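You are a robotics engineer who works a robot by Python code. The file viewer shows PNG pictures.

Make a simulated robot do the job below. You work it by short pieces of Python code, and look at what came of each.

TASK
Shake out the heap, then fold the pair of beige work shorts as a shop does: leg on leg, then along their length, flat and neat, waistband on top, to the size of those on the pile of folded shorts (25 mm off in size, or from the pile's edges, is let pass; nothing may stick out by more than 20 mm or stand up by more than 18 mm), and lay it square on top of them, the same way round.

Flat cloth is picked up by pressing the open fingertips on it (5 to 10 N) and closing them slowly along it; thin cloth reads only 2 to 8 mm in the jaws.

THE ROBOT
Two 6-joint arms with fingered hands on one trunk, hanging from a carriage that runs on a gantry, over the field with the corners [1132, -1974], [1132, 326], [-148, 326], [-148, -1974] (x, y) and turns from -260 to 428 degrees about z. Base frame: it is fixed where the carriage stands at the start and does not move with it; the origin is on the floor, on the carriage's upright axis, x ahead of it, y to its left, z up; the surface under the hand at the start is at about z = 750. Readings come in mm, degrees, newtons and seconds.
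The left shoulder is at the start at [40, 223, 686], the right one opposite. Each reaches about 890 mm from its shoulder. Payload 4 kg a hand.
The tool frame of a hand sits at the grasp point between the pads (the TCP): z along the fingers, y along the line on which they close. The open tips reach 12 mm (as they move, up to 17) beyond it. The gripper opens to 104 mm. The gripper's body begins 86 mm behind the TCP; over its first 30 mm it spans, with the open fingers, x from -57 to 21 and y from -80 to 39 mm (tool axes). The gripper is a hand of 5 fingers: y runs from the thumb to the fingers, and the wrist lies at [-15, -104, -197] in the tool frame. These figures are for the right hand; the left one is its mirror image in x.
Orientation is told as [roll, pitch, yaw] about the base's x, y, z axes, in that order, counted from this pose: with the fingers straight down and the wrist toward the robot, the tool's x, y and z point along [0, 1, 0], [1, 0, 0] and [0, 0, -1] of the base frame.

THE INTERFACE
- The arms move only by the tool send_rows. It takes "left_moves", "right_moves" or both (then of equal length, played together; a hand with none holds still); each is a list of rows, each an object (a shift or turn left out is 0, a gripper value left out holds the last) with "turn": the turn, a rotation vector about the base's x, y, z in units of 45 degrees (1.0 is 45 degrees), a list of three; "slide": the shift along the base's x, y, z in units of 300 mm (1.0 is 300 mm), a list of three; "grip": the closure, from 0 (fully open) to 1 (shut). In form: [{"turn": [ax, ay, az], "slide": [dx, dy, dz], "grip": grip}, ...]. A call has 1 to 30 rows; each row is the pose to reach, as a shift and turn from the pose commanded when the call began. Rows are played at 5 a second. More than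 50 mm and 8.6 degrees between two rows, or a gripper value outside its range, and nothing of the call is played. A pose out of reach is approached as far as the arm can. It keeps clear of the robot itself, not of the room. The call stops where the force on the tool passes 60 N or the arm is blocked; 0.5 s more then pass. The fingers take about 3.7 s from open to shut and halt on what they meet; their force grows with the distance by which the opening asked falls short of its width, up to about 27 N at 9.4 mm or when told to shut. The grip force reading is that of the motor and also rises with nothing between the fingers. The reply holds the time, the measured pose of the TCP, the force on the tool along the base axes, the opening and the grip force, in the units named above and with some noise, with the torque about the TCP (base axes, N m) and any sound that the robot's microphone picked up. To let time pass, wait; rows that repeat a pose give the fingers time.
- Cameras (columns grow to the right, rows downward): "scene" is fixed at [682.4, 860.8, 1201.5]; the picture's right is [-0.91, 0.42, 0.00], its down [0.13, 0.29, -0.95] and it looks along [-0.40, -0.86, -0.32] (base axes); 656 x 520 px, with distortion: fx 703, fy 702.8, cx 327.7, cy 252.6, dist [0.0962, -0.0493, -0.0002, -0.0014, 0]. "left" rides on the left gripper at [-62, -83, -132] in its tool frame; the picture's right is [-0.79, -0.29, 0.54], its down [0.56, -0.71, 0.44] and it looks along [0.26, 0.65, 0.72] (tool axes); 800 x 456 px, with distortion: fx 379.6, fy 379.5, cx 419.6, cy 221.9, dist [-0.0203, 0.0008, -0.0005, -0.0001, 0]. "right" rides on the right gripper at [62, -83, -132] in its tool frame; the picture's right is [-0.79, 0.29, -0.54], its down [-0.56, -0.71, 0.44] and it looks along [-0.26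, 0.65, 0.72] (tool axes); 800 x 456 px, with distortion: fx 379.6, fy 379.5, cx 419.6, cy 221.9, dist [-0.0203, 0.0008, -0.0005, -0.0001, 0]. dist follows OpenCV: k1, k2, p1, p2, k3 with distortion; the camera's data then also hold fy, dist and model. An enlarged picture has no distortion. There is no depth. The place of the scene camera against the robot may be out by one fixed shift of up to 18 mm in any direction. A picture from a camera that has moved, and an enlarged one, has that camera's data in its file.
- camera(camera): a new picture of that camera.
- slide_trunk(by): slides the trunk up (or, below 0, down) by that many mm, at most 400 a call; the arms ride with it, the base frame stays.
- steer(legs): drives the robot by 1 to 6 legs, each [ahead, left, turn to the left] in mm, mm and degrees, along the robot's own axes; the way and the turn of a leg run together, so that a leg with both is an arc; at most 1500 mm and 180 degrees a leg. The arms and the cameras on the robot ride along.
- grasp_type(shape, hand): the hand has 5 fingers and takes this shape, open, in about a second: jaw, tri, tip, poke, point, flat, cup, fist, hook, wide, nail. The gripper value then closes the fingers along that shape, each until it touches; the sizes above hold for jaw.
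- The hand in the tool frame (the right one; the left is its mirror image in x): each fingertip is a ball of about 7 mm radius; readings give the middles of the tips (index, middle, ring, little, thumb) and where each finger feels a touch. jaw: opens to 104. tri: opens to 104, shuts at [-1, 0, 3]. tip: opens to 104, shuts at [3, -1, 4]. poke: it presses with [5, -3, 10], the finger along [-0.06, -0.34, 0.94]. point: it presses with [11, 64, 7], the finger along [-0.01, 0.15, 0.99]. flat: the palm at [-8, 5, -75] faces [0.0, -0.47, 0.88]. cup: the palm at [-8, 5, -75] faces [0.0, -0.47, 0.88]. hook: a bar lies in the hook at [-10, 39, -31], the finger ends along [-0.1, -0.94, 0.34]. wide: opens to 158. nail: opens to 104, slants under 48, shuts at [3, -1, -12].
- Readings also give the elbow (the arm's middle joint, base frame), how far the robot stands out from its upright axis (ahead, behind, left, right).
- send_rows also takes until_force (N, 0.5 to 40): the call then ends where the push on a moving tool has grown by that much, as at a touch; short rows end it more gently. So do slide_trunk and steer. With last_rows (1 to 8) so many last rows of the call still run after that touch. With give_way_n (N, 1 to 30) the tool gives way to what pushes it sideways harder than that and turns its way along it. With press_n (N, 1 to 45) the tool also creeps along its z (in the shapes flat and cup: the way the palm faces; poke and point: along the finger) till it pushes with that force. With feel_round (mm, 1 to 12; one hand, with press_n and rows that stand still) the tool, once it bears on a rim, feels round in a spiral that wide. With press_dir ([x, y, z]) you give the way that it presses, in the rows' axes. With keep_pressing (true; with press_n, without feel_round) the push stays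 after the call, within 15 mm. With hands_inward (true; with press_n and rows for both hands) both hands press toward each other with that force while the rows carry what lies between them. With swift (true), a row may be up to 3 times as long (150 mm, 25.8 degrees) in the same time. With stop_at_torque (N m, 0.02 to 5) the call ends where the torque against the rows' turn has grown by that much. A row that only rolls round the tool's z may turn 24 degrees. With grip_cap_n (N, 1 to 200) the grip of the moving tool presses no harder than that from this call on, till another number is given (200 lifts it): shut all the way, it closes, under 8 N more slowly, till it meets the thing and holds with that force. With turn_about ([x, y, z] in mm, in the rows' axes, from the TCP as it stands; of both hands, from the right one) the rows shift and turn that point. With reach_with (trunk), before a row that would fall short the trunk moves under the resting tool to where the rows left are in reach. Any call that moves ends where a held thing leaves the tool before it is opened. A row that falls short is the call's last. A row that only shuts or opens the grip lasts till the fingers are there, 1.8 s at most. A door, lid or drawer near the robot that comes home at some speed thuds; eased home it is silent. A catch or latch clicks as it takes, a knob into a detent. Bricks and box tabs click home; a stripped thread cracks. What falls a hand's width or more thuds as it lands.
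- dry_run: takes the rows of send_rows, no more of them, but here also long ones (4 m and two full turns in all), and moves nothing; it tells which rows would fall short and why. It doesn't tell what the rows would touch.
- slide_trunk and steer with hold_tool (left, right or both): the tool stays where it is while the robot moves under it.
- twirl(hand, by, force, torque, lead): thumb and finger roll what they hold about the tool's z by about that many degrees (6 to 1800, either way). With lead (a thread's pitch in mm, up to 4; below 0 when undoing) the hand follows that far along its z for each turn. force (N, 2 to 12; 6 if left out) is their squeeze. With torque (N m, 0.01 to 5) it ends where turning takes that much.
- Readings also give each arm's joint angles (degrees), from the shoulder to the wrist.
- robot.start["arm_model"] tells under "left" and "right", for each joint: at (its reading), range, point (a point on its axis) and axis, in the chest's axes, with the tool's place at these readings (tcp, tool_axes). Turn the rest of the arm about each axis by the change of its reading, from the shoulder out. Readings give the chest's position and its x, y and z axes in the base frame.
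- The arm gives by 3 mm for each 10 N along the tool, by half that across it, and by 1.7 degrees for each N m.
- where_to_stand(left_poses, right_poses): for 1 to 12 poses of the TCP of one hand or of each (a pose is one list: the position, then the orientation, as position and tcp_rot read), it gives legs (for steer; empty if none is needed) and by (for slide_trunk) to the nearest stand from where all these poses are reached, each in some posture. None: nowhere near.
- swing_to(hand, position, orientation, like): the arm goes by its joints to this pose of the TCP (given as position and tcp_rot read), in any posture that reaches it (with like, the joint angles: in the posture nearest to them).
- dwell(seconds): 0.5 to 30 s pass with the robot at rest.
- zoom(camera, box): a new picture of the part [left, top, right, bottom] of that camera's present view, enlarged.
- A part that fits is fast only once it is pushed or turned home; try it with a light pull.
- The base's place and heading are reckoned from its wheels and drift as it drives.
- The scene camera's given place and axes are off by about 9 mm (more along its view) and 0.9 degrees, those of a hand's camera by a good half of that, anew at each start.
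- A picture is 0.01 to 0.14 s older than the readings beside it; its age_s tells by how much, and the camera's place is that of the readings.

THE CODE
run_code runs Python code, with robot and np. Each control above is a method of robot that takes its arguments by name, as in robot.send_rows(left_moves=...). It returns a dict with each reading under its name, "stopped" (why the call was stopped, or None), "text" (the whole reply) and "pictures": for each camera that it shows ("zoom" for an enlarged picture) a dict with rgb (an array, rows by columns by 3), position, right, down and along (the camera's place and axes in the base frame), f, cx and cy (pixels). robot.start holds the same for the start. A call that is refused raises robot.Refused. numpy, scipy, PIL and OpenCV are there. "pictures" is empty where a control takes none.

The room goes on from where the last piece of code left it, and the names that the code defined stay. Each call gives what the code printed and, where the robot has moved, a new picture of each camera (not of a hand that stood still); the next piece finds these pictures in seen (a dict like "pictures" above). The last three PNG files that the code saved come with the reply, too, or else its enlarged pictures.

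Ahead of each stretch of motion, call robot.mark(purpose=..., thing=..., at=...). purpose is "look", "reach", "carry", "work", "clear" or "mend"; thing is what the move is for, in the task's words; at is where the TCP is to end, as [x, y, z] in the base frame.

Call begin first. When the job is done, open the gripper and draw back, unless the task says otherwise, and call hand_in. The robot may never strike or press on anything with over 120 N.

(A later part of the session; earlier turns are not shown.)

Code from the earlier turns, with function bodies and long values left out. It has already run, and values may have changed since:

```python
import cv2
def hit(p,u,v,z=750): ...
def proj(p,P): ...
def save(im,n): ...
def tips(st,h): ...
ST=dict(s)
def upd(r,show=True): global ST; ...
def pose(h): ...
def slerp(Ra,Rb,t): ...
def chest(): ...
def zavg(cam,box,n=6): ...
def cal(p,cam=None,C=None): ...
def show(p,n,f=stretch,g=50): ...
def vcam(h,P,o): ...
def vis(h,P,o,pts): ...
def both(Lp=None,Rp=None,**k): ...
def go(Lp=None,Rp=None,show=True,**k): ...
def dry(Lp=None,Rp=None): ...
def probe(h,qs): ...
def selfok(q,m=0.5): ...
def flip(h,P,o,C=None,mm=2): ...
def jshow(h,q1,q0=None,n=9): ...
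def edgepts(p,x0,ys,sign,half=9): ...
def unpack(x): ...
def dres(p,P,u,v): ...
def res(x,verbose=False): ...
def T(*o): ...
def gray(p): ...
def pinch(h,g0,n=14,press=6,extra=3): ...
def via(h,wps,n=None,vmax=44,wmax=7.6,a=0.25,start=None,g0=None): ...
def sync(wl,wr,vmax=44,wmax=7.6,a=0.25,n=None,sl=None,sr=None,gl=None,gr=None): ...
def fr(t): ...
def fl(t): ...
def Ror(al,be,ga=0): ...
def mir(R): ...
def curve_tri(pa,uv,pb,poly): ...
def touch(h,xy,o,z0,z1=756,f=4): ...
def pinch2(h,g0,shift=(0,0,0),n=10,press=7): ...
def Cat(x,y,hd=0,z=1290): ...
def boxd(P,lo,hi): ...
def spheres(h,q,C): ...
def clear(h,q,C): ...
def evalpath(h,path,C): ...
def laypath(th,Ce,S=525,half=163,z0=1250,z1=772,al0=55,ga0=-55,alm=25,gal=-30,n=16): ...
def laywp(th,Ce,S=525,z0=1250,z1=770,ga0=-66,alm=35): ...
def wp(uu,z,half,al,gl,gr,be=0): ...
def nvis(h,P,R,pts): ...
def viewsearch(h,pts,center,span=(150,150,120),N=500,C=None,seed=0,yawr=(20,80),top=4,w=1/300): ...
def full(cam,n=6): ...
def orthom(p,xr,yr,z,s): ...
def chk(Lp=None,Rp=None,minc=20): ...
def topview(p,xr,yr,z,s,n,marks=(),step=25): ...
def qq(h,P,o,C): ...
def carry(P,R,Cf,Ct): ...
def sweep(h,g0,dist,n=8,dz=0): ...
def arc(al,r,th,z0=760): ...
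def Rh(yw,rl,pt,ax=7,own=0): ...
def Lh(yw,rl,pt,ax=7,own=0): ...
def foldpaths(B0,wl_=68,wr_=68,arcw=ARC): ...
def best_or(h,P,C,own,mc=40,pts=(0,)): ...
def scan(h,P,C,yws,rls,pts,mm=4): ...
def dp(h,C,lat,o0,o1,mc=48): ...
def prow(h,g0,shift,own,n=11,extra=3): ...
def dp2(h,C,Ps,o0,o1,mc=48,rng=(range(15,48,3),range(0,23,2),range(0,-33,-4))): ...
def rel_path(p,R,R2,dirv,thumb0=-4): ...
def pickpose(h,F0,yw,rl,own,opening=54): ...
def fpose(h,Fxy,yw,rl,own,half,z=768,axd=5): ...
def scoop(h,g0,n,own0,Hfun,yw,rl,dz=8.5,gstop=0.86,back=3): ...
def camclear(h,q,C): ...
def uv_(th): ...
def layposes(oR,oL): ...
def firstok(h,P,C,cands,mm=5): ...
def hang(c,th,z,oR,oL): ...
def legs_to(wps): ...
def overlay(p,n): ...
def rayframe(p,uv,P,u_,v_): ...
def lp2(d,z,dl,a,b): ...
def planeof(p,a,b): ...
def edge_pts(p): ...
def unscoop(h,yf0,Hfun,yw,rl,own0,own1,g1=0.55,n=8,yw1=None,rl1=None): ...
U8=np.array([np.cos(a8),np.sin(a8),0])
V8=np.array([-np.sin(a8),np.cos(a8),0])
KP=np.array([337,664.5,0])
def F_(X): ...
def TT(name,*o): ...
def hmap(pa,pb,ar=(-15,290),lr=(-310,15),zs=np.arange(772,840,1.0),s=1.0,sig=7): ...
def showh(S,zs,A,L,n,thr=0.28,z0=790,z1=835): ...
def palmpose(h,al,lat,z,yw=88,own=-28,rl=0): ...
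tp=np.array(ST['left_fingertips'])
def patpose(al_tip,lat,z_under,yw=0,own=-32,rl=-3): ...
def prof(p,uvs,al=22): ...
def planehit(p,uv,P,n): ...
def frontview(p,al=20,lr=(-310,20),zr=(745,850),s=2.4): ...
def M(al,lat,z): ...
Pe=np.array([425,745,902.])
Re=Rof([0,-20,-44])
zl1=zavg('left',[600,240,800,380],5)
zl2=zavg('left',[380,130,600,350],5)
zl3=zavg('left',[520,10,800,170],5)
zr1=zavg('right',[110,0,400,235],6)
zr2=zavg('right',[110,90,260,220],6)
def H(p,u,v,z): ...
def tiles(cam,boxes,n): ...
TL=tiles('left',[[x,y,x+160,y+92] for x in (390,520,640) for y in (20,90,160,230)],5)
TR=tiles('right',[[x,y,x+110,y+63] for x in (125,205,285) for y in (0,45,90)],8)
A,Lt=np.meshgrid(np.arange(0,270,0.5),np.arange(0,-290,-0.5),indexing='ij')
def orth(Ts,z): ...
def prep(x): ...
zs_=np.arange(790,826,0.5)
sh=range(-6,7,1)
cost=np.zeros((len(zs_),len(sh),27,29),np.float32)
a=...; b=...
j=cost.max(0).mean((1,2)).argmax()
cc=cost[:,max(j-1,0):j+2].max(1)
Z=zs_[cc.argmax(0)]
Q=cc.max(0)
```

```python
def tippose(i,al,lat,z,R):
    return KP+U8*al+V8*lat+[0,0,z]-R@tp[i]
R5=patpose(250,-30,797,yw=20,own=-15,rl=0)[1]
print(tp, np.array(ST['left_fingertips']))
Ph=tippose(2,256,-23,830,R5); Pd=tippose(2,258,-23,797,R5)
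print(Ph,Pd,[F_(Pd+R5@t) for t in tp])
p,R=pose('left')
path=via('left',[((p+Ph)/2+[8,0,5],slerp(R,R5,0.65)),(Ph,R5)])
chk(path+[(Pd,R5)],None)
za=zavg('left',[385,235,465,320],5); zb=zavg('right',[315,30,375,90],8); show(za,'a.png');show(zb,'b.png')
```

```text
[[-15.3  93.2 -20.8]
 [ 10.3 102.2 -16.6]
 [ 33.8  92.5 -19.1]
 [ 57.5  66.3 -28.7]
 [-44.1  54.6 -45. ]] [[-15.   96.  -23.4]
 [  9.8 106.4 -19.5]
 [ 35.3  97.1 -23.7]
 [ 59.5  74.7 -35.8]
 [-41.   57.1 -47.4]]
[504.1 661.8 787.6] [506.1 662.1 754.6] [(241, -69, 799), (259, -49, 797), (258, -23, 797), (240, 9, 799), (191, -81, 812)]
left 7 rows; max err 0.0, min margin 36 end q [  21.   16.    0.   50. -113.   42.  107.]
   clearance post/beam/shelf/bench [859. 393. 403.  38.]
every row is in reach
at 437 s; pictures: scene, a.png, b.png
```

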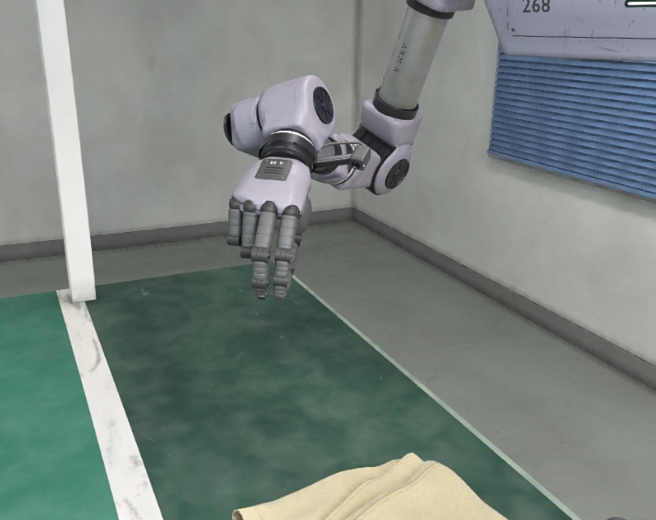

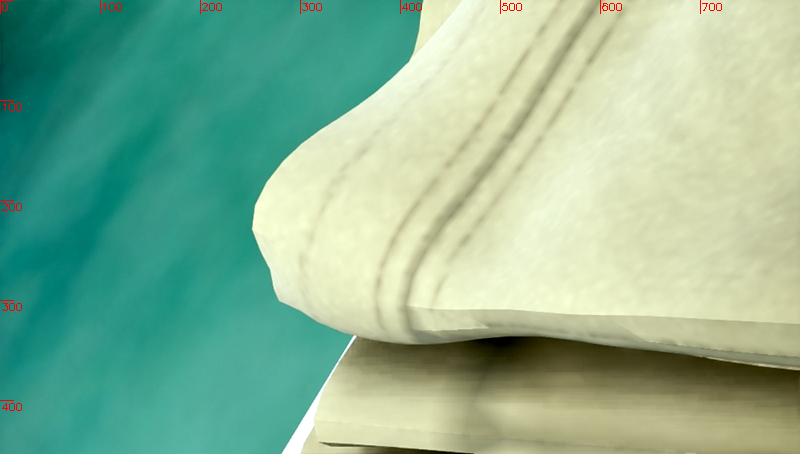

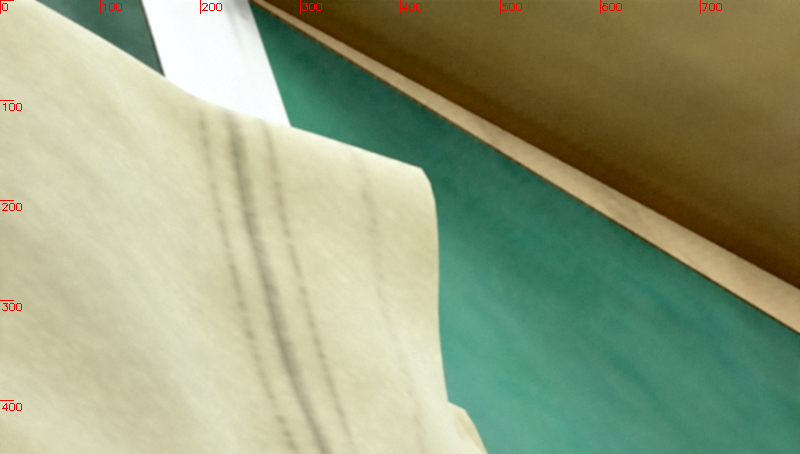

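```python
for uv in ((340,120),(300,143),(267,180),(253,222),(272,275)):
    TT(str(uv),(za,*uv),(zb,423,169))
for uv in ((470,195),(440,230),(415,270)): TT('seam'+str(uv),(za,*uv),(zb,233,113))
```

```text
(340, 120) [589.0, 662.0, 818.0] pile frame (249, -38, 818) [4.4, 4.4]
(300, 143) [593.0, 668.0, 817.0] pile frame (254, -32, 817) [2.4, 2.4]
(267, 180) [597.0, 676.0, 815.0] pile frame (259, -25, 815) [1.5, 1.5]
(253, 222) [601.0, 682.0, 812.0] pile frame (264, -19, 812) [2.4, 2.4]
(272, 275) [601.0, 688.0, 806.0] pile frame (265, -13, 806) [6.2, 6.2]
seam(470, 195) [556.0, 668.0, 807.0] pile frame (217, -27, 807) [3.1, 3.1]
seam(440, 230) [560.0, 675.0, 806.0] pile frame (222, -21, 806) [2.2, 2.2]
seam(415, 270) [563.0, 682.0, 803.0] pile frame (226, -14, 803) [2.0, 2.0]
at 437 s; pictures: none, as the robot has not moved
```

```python
tp0=np.array(ST['left_fingertips'])
Ph=tippose(2,255,-24,832,R5); Pd=tippose(2,258,-24,797,R5)
p,R=pose('left')
path=via('left',[((p+Ph)/2+[8,0,5],slerp(R,R5,0.65)),(Ph,R5)])
robot.mark(purpose='reach',thing='raised centre corner of the waistband',at=[float(v) for v in Ph])
r=go(path,None)
print([F_(t) for t in tips(ST,'left')])
robot.mark(purpose='work',thing='centre corner of the waistband (press flat)',at=[float(v) for v in Pd])
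r=go([(Ph+(Pd-Ph)*u,R5) for u in np.linspace(0,1,9)[1:]],None,until_force=5)
print([F_(t) for t in tips(ST,'left')])
zb=zavg('right',[290,10,400,110],5);show(zb,'b.png')
```

```text
t 438.3 stopped: None
  left [503.5, 660.5, 788.6] [-0.2, -14.7, -11.9] F [0.1, 0.4, 0.0] open 0.0 gf 0.1 q [  20.   18.    0.   59. -118.   46.  117.]
  right [449.1, 222.5, 918.2] [-3.0, -15.6, 57.0] F [0.1, 0.2, 0.0] open 46.7 gf 0.1 q [  -9.   23.    0.  124. -137.   62.  154.]
  base [18.0, 223.3, 19.9] chest [14.8, 222.9, 1290.0]
  > left joints allow a turn about the tool's z of: [60.0, -30.0]
[(241, -71, 836), (260, -51, 834), (259, -24, 836), (244, 7, 842), (191, -80, 849)]
t 440.4 stopped: None
  left [506.3, 661.4, 754.9] [0.3, -14.9, -12.2] F [-0.2, 0.3, -0.1] open 0.0 gf 0.0 q [  21.   16.    0.   50. -113.   42.  107.]
  right [449.1, 222.4, 918.2] [-3.0, -15.6, 57.0] F [0.1, 0.3, 0.0] open 46.7 gf 0.1 q [  -9.   23.    0.  124. -137.   62.  154.]
  base [18.0, 223.3, 19.9] chest [14.8, 222.9, 1290.0]
  > left joints allow a turn about the tool's z of: [50.0, -30.0]
[(243, -71, 802), (262, -51, 801), (262, -24, 803), (247, 7, 809), (193, -80, 815)]
at 440 s; pictures: scene, left, b.png
```

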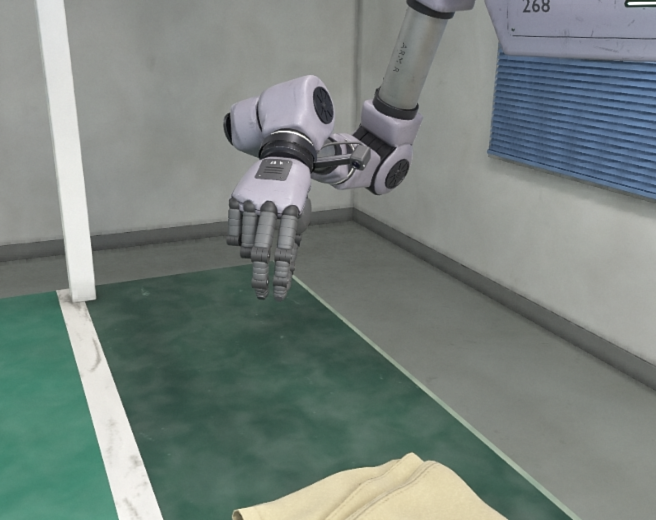

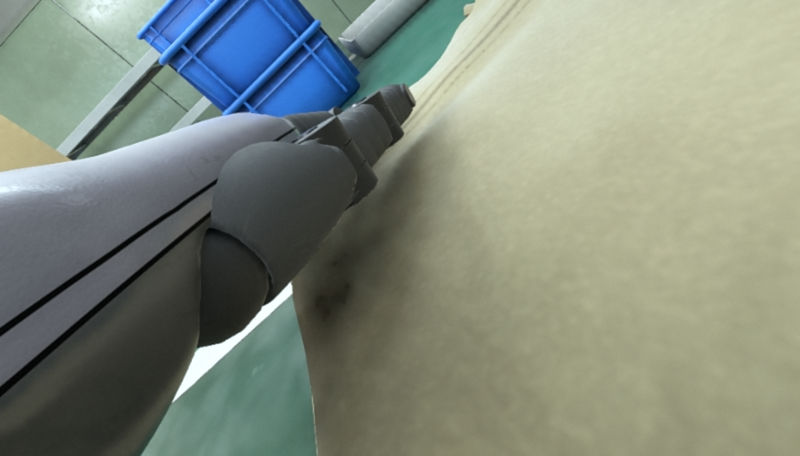

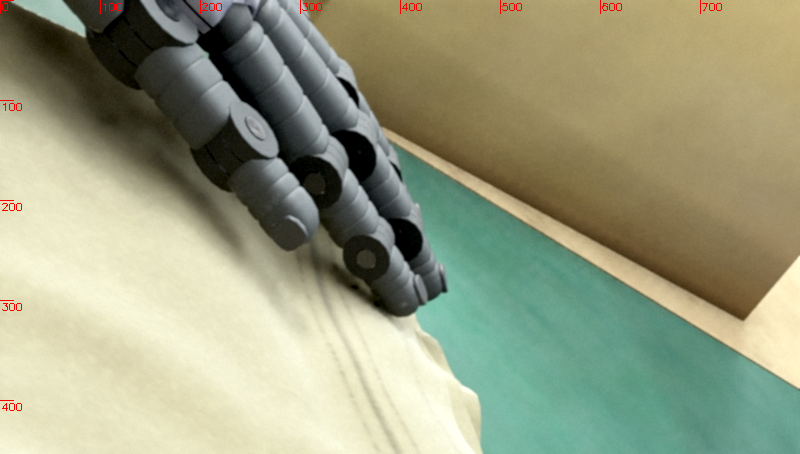

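```python
r=upd(robot.send_rows(left_moves=[{}]*8,press_n=10,press_dir=[0,0,-1]))
print([F_(t) for t in tips(ST,'left')])
p,R=pose('left')
def tip0(i,al,lat,z,R): return KP+U8*al+V8*lat+[0,0,z]-R@tp0[i]
Ph=tip0(1,232,-176,834,R5)
path=via('left',[(p+[0,0,22],R5),(p*0.6+Ph*0.4+[0,0,30],R5),(Ph,R5)],vmax=36)
print(len(path),[np.round(x[0]) for x in path])
robot.mark(purpose='reach',thing='raised side corner of the waistband',at=[float(v) for v in Ph])
r=go(path,None)
print([F_(t) for t in tips(ST,'left')])
zb2=zavg('right',[315,30,375,90],8); show(zb2,'a.png'); zr=zavg('right',[340,100,400,170],6);show(zr,'b.png')
```

```text
t 442.5 stopped: None
  left [508.2, 661.9, 740.5] [0.2, -16.2, -12.2] F [0.1, -0.7, 5.7] open 96.0 gf 0.1 q [  22.   15.    0.   45. -107.   40.  100.]
  right [449.7, 222.6, 918.3] [-3.0, -15.6, 57.0] F [0.1, 0.3, 0.1] open 46.7 gf 0.0 q [  -9.   23.    0.  124. -137.   62.  154.]
  base [18.0, 223.3, 19.9] chest [15.2, 223.0, 1290.0]
  > left joints allow a turn about the tool's z of: [40.0, -30.0]
[(244, -70, 795), (264, -51, 792), (262, -24, 792), (248, 8, 796), (194, -79, 802)]
6 [array([508., 662., 756.]), array([506., 644., 780.]), array([503., 613., 789.]), array([499., 581., 789.]), array([495., 549., 788.]), array([494., 533., 788.])]
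t 444.2 stopped: None
  left [491.6, 532.9, 783.1] [0.1, -13.8, -12.1] F [-0.4, 0.5, 0.0] open 96.0 gf 0.0 q [   9.    7.    0.   78. -138.   47.  132.]
  right [449.2, 222.4, 918.2] [-3.0, -15.6, 57.0] F [0.0, 0.4, 0.1] open 46.7 gf 0.2 q [  -9.   23.    0.  124. -137.   62.  154.]
  base [18.0, 223.3, 19.9] chest [14.8, 222.9, 1290.0]
  > left joints allow a turn about the tool's z of: [130.0, -20.0]
[(211, -196, 829), (231, -176, 827), (230, -149, 830), (215, -118, 836), (162, -206, 843)]
at 444 s; pictures: scene, left, a.png, b.png
```

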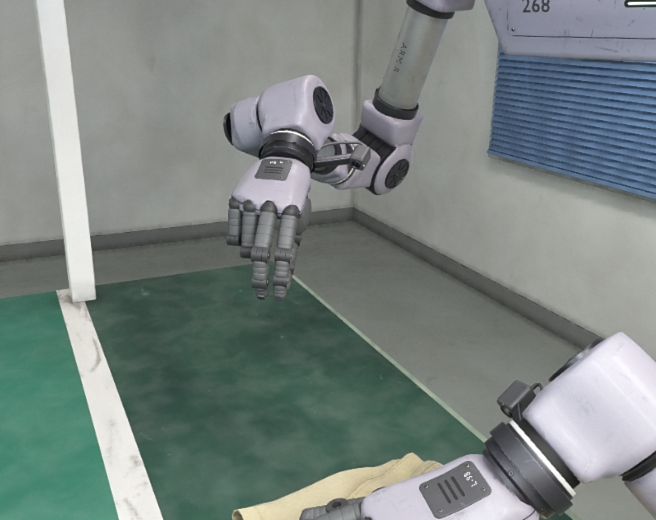

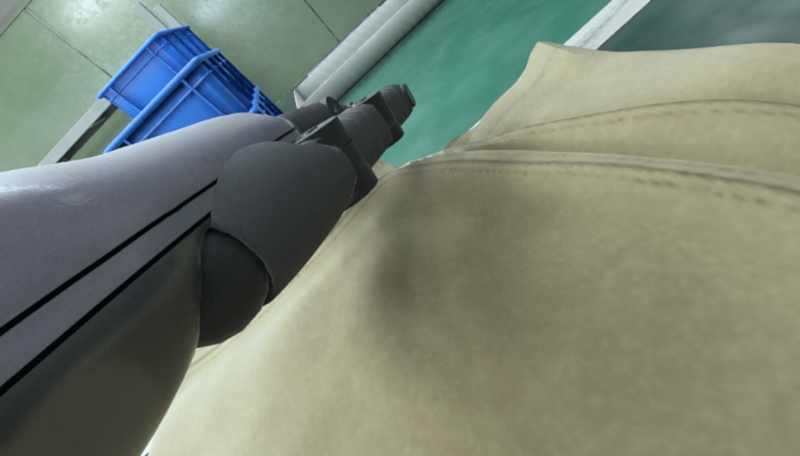

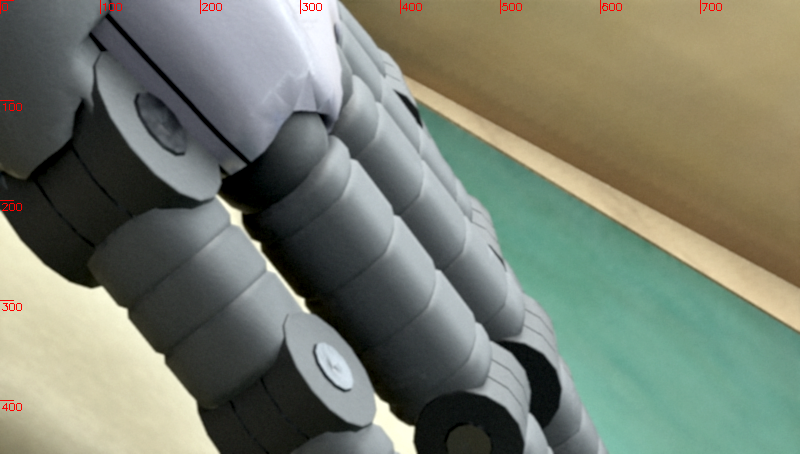

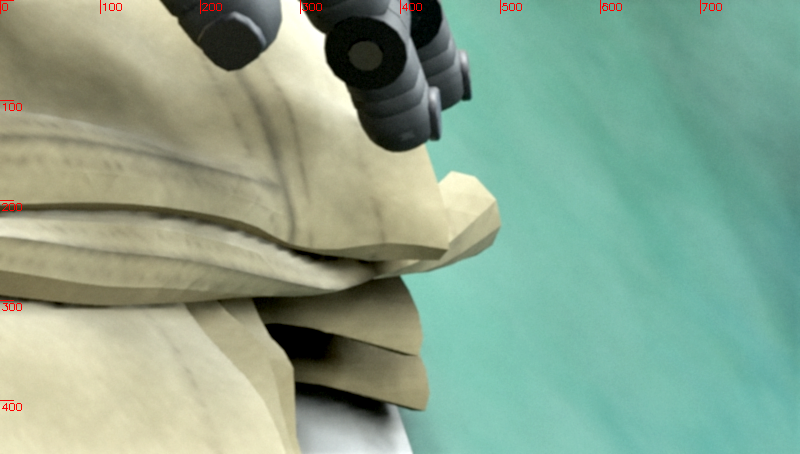

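```python
rr=robot.camera(camera='left'); print([k for k in rr.keys()])
tw=tips(ST,'left'); print(proj(cal(zr),tw).round())
print(ST['left_fingertips'])
if 'left_position' in rr: print(rr['left_position'],rr.get('left_fingertips'))
print([F_(hit(cal(zr),400,118,z=z)) for z in (815,820,825,830)])
print(F_(cal(zr)['position']))
```

```text
['stopped', 'text', 'taken', 'pictures']
[[ 388.  121.]
 [ 426.   81.]
 [ 380.  -27.]
 [ 284. -185.]
 [ 229.   13.]]
[[-15.6, 95.3, -23.5], [10.3, 106.5, -19.1], [35.2, 97.2, -24.2], [59.5, 74.7, -35.8], [-41.0, 57.1, -47.4]]
[(236, -172, 815), (228, -180, 820), (221, -188, 825), (213, -196, 830)]
(-74, -500, 1015)
at 444 s; pictures: none, as the robot has not moved
```

```python
p,R=pose('left')
Pd=tip0(1,237,-177,797,R5)
robot.mark(purpose='work',thing='side corner of the waistband (press flat)',at=[float(v) for v in Pd])
r=go([(p+(Pd-p)*u,R5) for u in np.linspace(0,1,8)[1:]],None,until_force=5)
print([F_(t) for t in tips(ST,'left')])
r=upd(robot.send_rows(left_moves=[{}]*8,press_n=11,press_dir=[0,0,-1]))
print([F_(t) for t in tips(ST,'left')])
zr1=zavg('right',[340,100,400,170],4);show(zr1,'c.png')
p,R=pose('left')
path=via('left',[(p+[0,0,24],R5),(np.array([475,600,835.]),slerp(R5,Re,0.3)),(Pe,Re)])
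print([np.round(x[0]) for x in path])
robot.mark(purpose='clear',thing='beige work shorts on the pile',at=[float(v) for v in Pe])
r=go(path,None)
zl2=zavg('left',[380,130,600,350],5); zr1=zavg('right',[300,30,400,170],6)
show(zl2,'a.png');show(zr1,'b.png')
```

```text
t 445.9 stopped: None
  left [498.3, 533.1, 751.3] [-0.2, -15.1, -11.8] F [-0.6, 0.2, 0.7] open 96.0 gf 0.0 q [  10.    5.    0.   69. -133.   41.  124.]
  right [449.2, 222.4, 918.2] [-3.0, -15.6, 57.0] F [0.1, 0.3, 0.0] open 46.7 gf 0.0 q [  -9.   23.    0.  124. -137.   62.  154.]
  base [18.0, 223.3, 19.9] chest [14.8, 222.8, 1290.0]
  > left joints allow a turn about the tool's z of: [110.0, -20.0]
[(217, -196, 800), (236, -176, 798), (236, -149, 800), (221, -118, 805), (168, -205, 812)]
t 448.0 stopped: None
  left [501.5, 532.8, 741.5] [0.2, -17.0, -11.8] F [-1.0, -0.6, 10.1] open 96.0 gf 0.1 q [  10.    5.    0.   66. -128.   37.  118.]
  right [449.7, 222.6, 918.2] [-3.0, -15.6, 57.0] F [0.0, 0.3, 0.1] open 46.7 gf 0.0 q [  -9.   23.    0.  124. -137.   62.  154.]
  base [18.0, 223.3, 19.9] chest [15.2, 223.0, 1290.1]
  > left joints allow a turn about the tool's z of: [90.0, -20.0]
[(220, -196, 794), (238, -176, 793), (238, -149, 794), (223, -119, 798), (169, -206, 803)]
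[array([502., 533., 756.]), array([498., 541., 787.]), array([487., 569., 814.]), array([475., 600., 835.]), array([463., 632., 856.]), array([451., 666., 874.]), array([439., 701., 889.]), array([430., 731., 899.]), array([425., 745., 902.])]
t 450.3 stopped: None
  left [421.7, 745.5, 895.6] [-0.2, -18.1, -44.1] F [-0.3, 0.3, 0.0] open 96.0 gf 0.0 q [ 29.  34.   0.  50. -95.  83.  89.]
  right [449.2, 222.4, 918.2] [-3.0, -15.6, 57.0] F [0.0, 0.4, 0.2] open 46.7 gf 0.1 q [  -9.   23.    0.  124. -137.   62.  154.]
  base [18.0, 223.2, 19.9] chest [14.9, 222.9, 1290.0]
  > left joints allow a turn about the tool's z of: [50.0, -60.0]
at 450 s; pictures: scene, left, c.png, a.png, b.png
```

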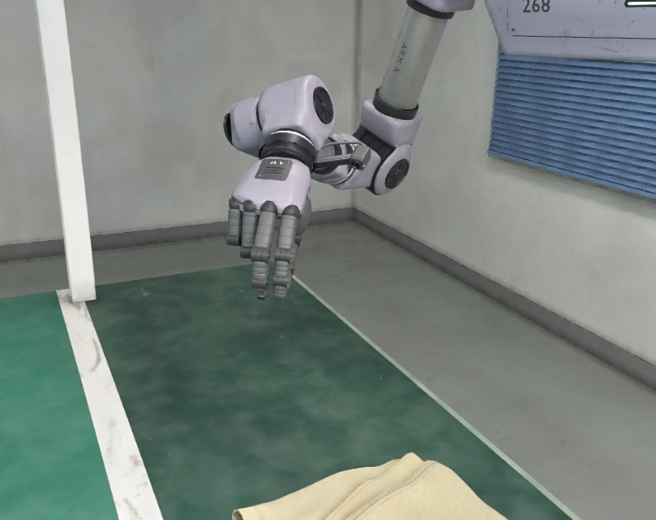

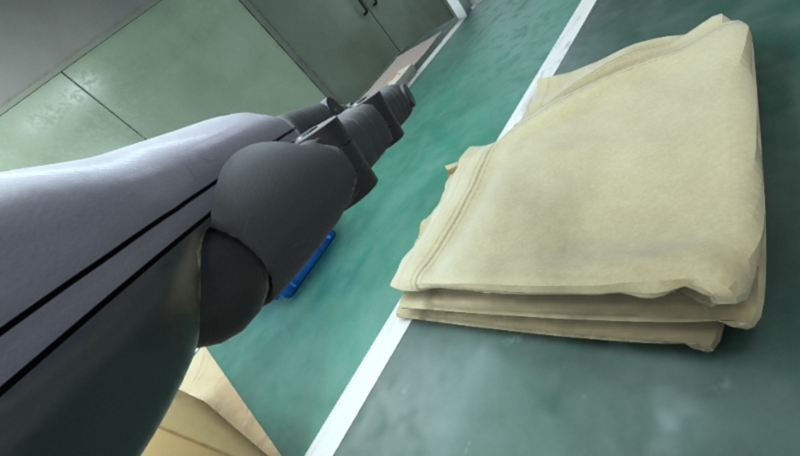

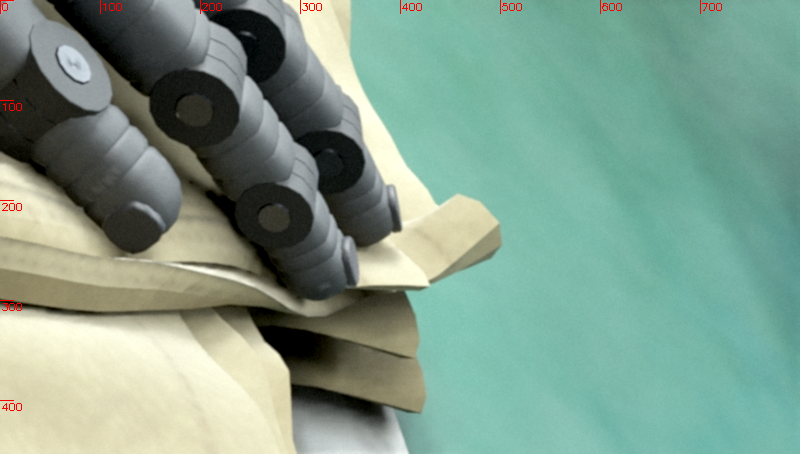

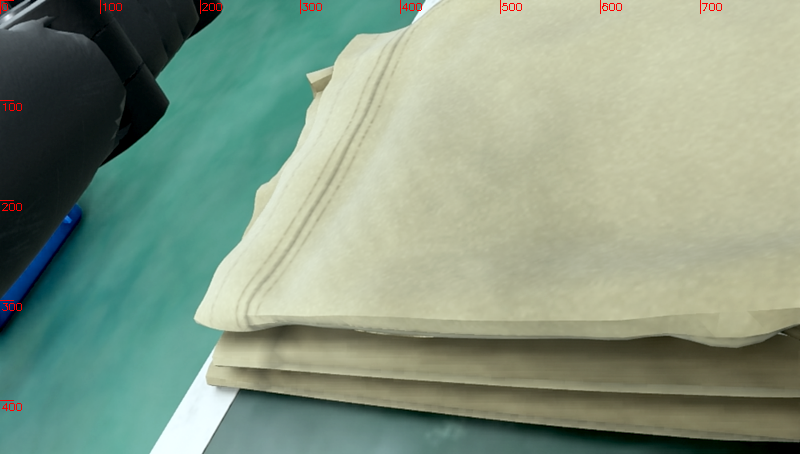

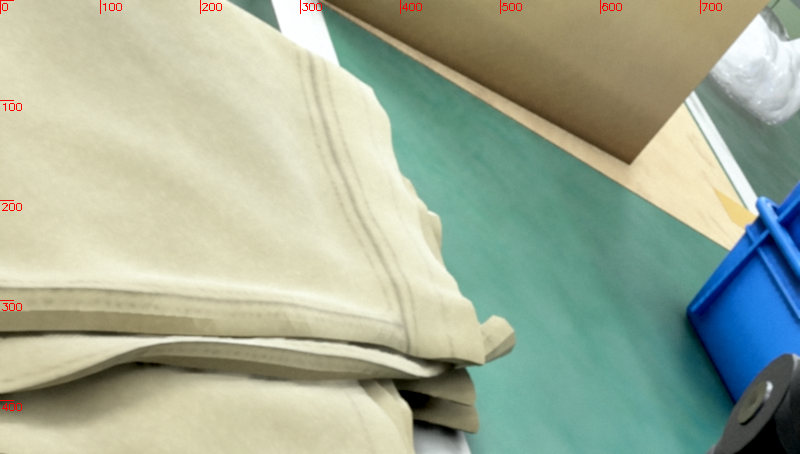

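```python
TT('side tent',(zl2,358,35),(zr1,470,302))
TT('centre corner',(zl2,195,319),(zr1,372,89))
TT('centre corner b',(zl2,215,275),(zr1,388,120))
TT('inner band corner',(zl2,307,74),(zr1,497,316))
TT('inner band bump',(zl2,258,188),(zr1,436,214))
TT('seam cross',(zl2,408,27),(zr1,402,322))
zl1=zavg('left',[590,230,790,370],5); zl3=zavg('left',[510,0,790,160],5); zr2=zavg('right',[110,0,400,235],6)
show(zl1,'a.png');show(zl3,'b.png');show(zr2,'c.png')
```

```text
side tent [593.0, 519.0, 812.0] pile frame (233, -180, 812) [3.6, 3.6]
centre corner [602.0, 694.0, 796.0] pile frame (267, -8, 796) [2.3, 2.3]
centre corner b [605.0, 670.0, 797.0] pile frame (266, -32, 797) [1.8, 1.8]
inner band corner [623.0, 538.0, 803.0] pile frame (266, -165, 803) [0.3, 0.3]
inner band bump [619.0, 613.0, 794.0] pile frame (272, -90, 794) [1.4, 1.4]
seam cross [569.0, 508.0, 800.0] pile frame (208, -187, 800) [1.1, 1.1]
at 450 s; pictures: a.png, b.png, c.png
```

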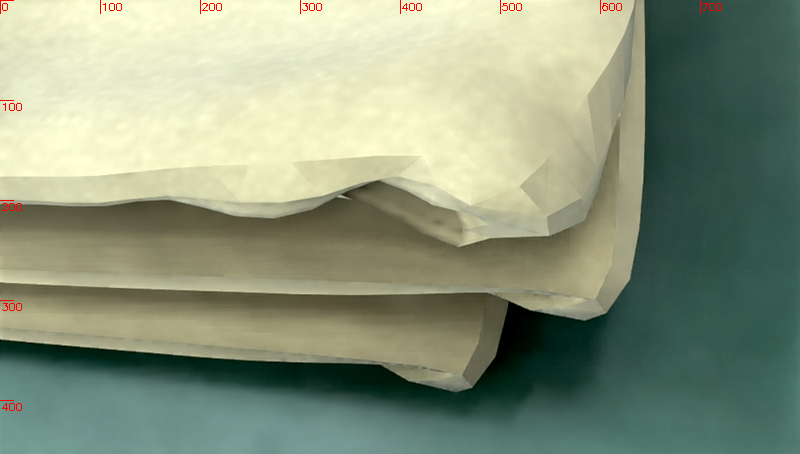

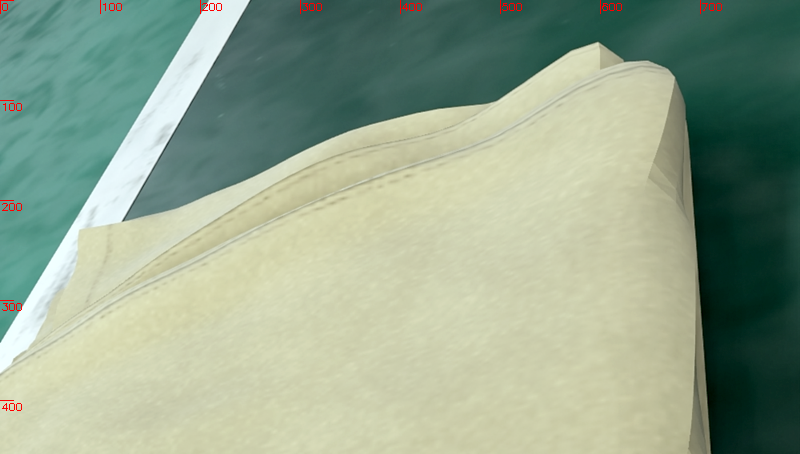

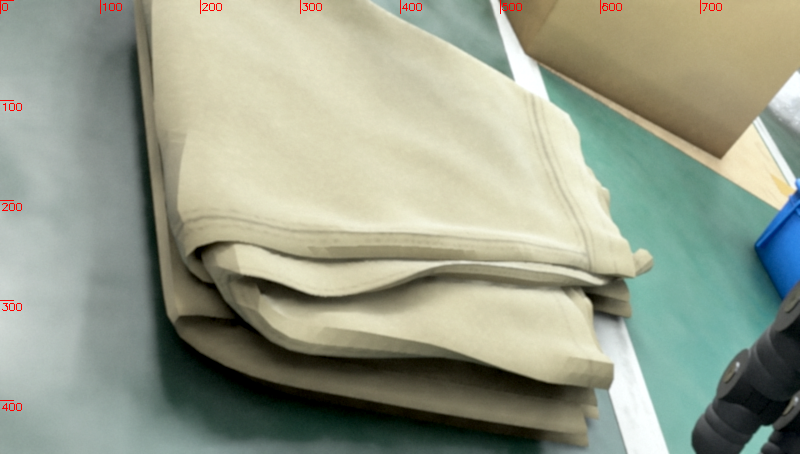

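```python
TT('side corner',(zl2,358,35),(zr1,484,362))
TT('side corner b',(zl2,358,35),(zr1,478,330))
TT('tent',(zl2,340,55),(zr1,470,302))
TT('right end peak',(zl3,599,43),(zr2,241,276))
TT('hem corner',(zl3,79,230),(zr2,611,365))
p,R=pose('right'); Pf=p+np.array([-25,-25,35.])
path=via('right',[(Pf,R,0.0)],n=6,g0=0.55)
if dry(None,path):
    robot.mark(purpose='clear',thing='beige work shorts on the pile',at=[float(v) for v in Pf])
    r=go(None,path)
    pl=full('left',3);pr=full('right',3);show(pl,'a.png');show(pr,'b.png')
```

```text
side corner [607.0, 505.0, 800.0] pile frame (245, -196, 800) [1.3, 1.3]
side corner b [600.0, 512.0, 806.0] pile frame (239, -188, 806) [2.8, 2.8]
tent [601.0, 529.0, 807.0] pile frame (243, -171, 807) [2.0, 2.0]
right end peak [383.0, 396.0, 802.0] pile frame (8, -272, 802) [1.3, 1.3]
hem corner [556.0, 406.0, 804.0] pile frame (181, -286, 804) [1.0, 1.0]
every row is in reach
t 452.0 stopped: None
  left [421.6, 745.2, 895.1] [-0.3, -18.0, -44.0] F [-0.5, 0.5, 0.0] open 96.0 gf 0.1 q [ 29.  34.   0.  50. -96.  83.  89.]
  right [424.2, 197.5, 953.2] [-3.0, -15.7, 57.0] F [0.1, 0.3, 0.1] open 84.0 gf 0.1 q [ -12.   35.    0.  132. -134.   61.  166.]
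  base [18.0, 223.3, 19.9] chest [14.8, 222.9, 1290.0]
  > right joints allow a turn about the tool's z of: [0.0, -80.0]
at 452 s; pictures: scene, right, a.png, b.png
```

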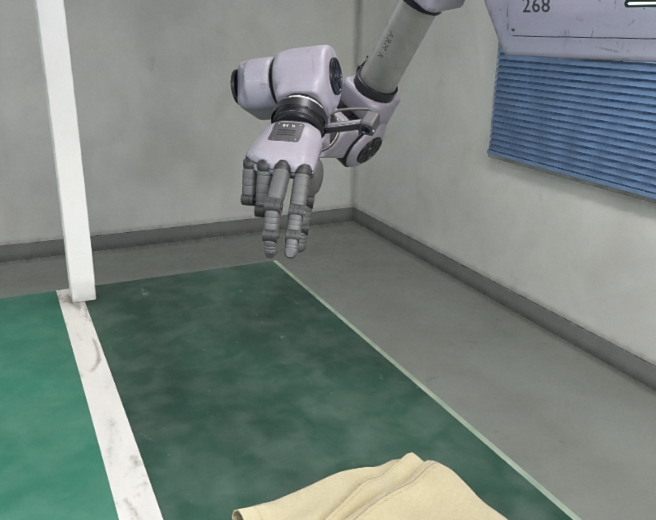

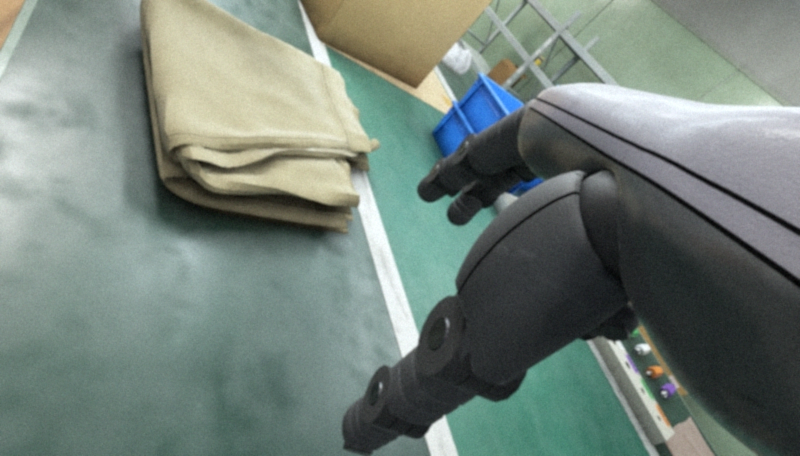

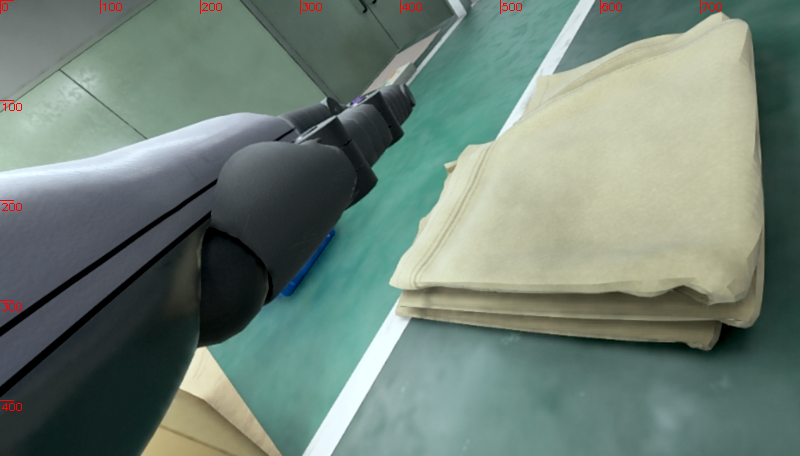

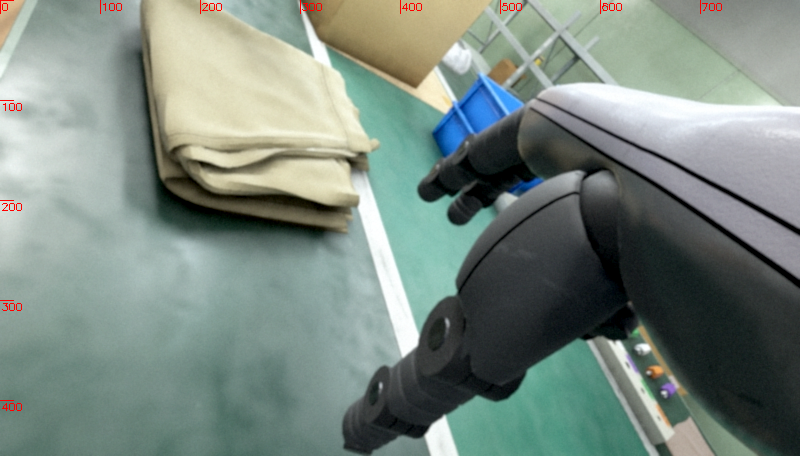

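Request:
hand_in()

```text
Handed in.
```

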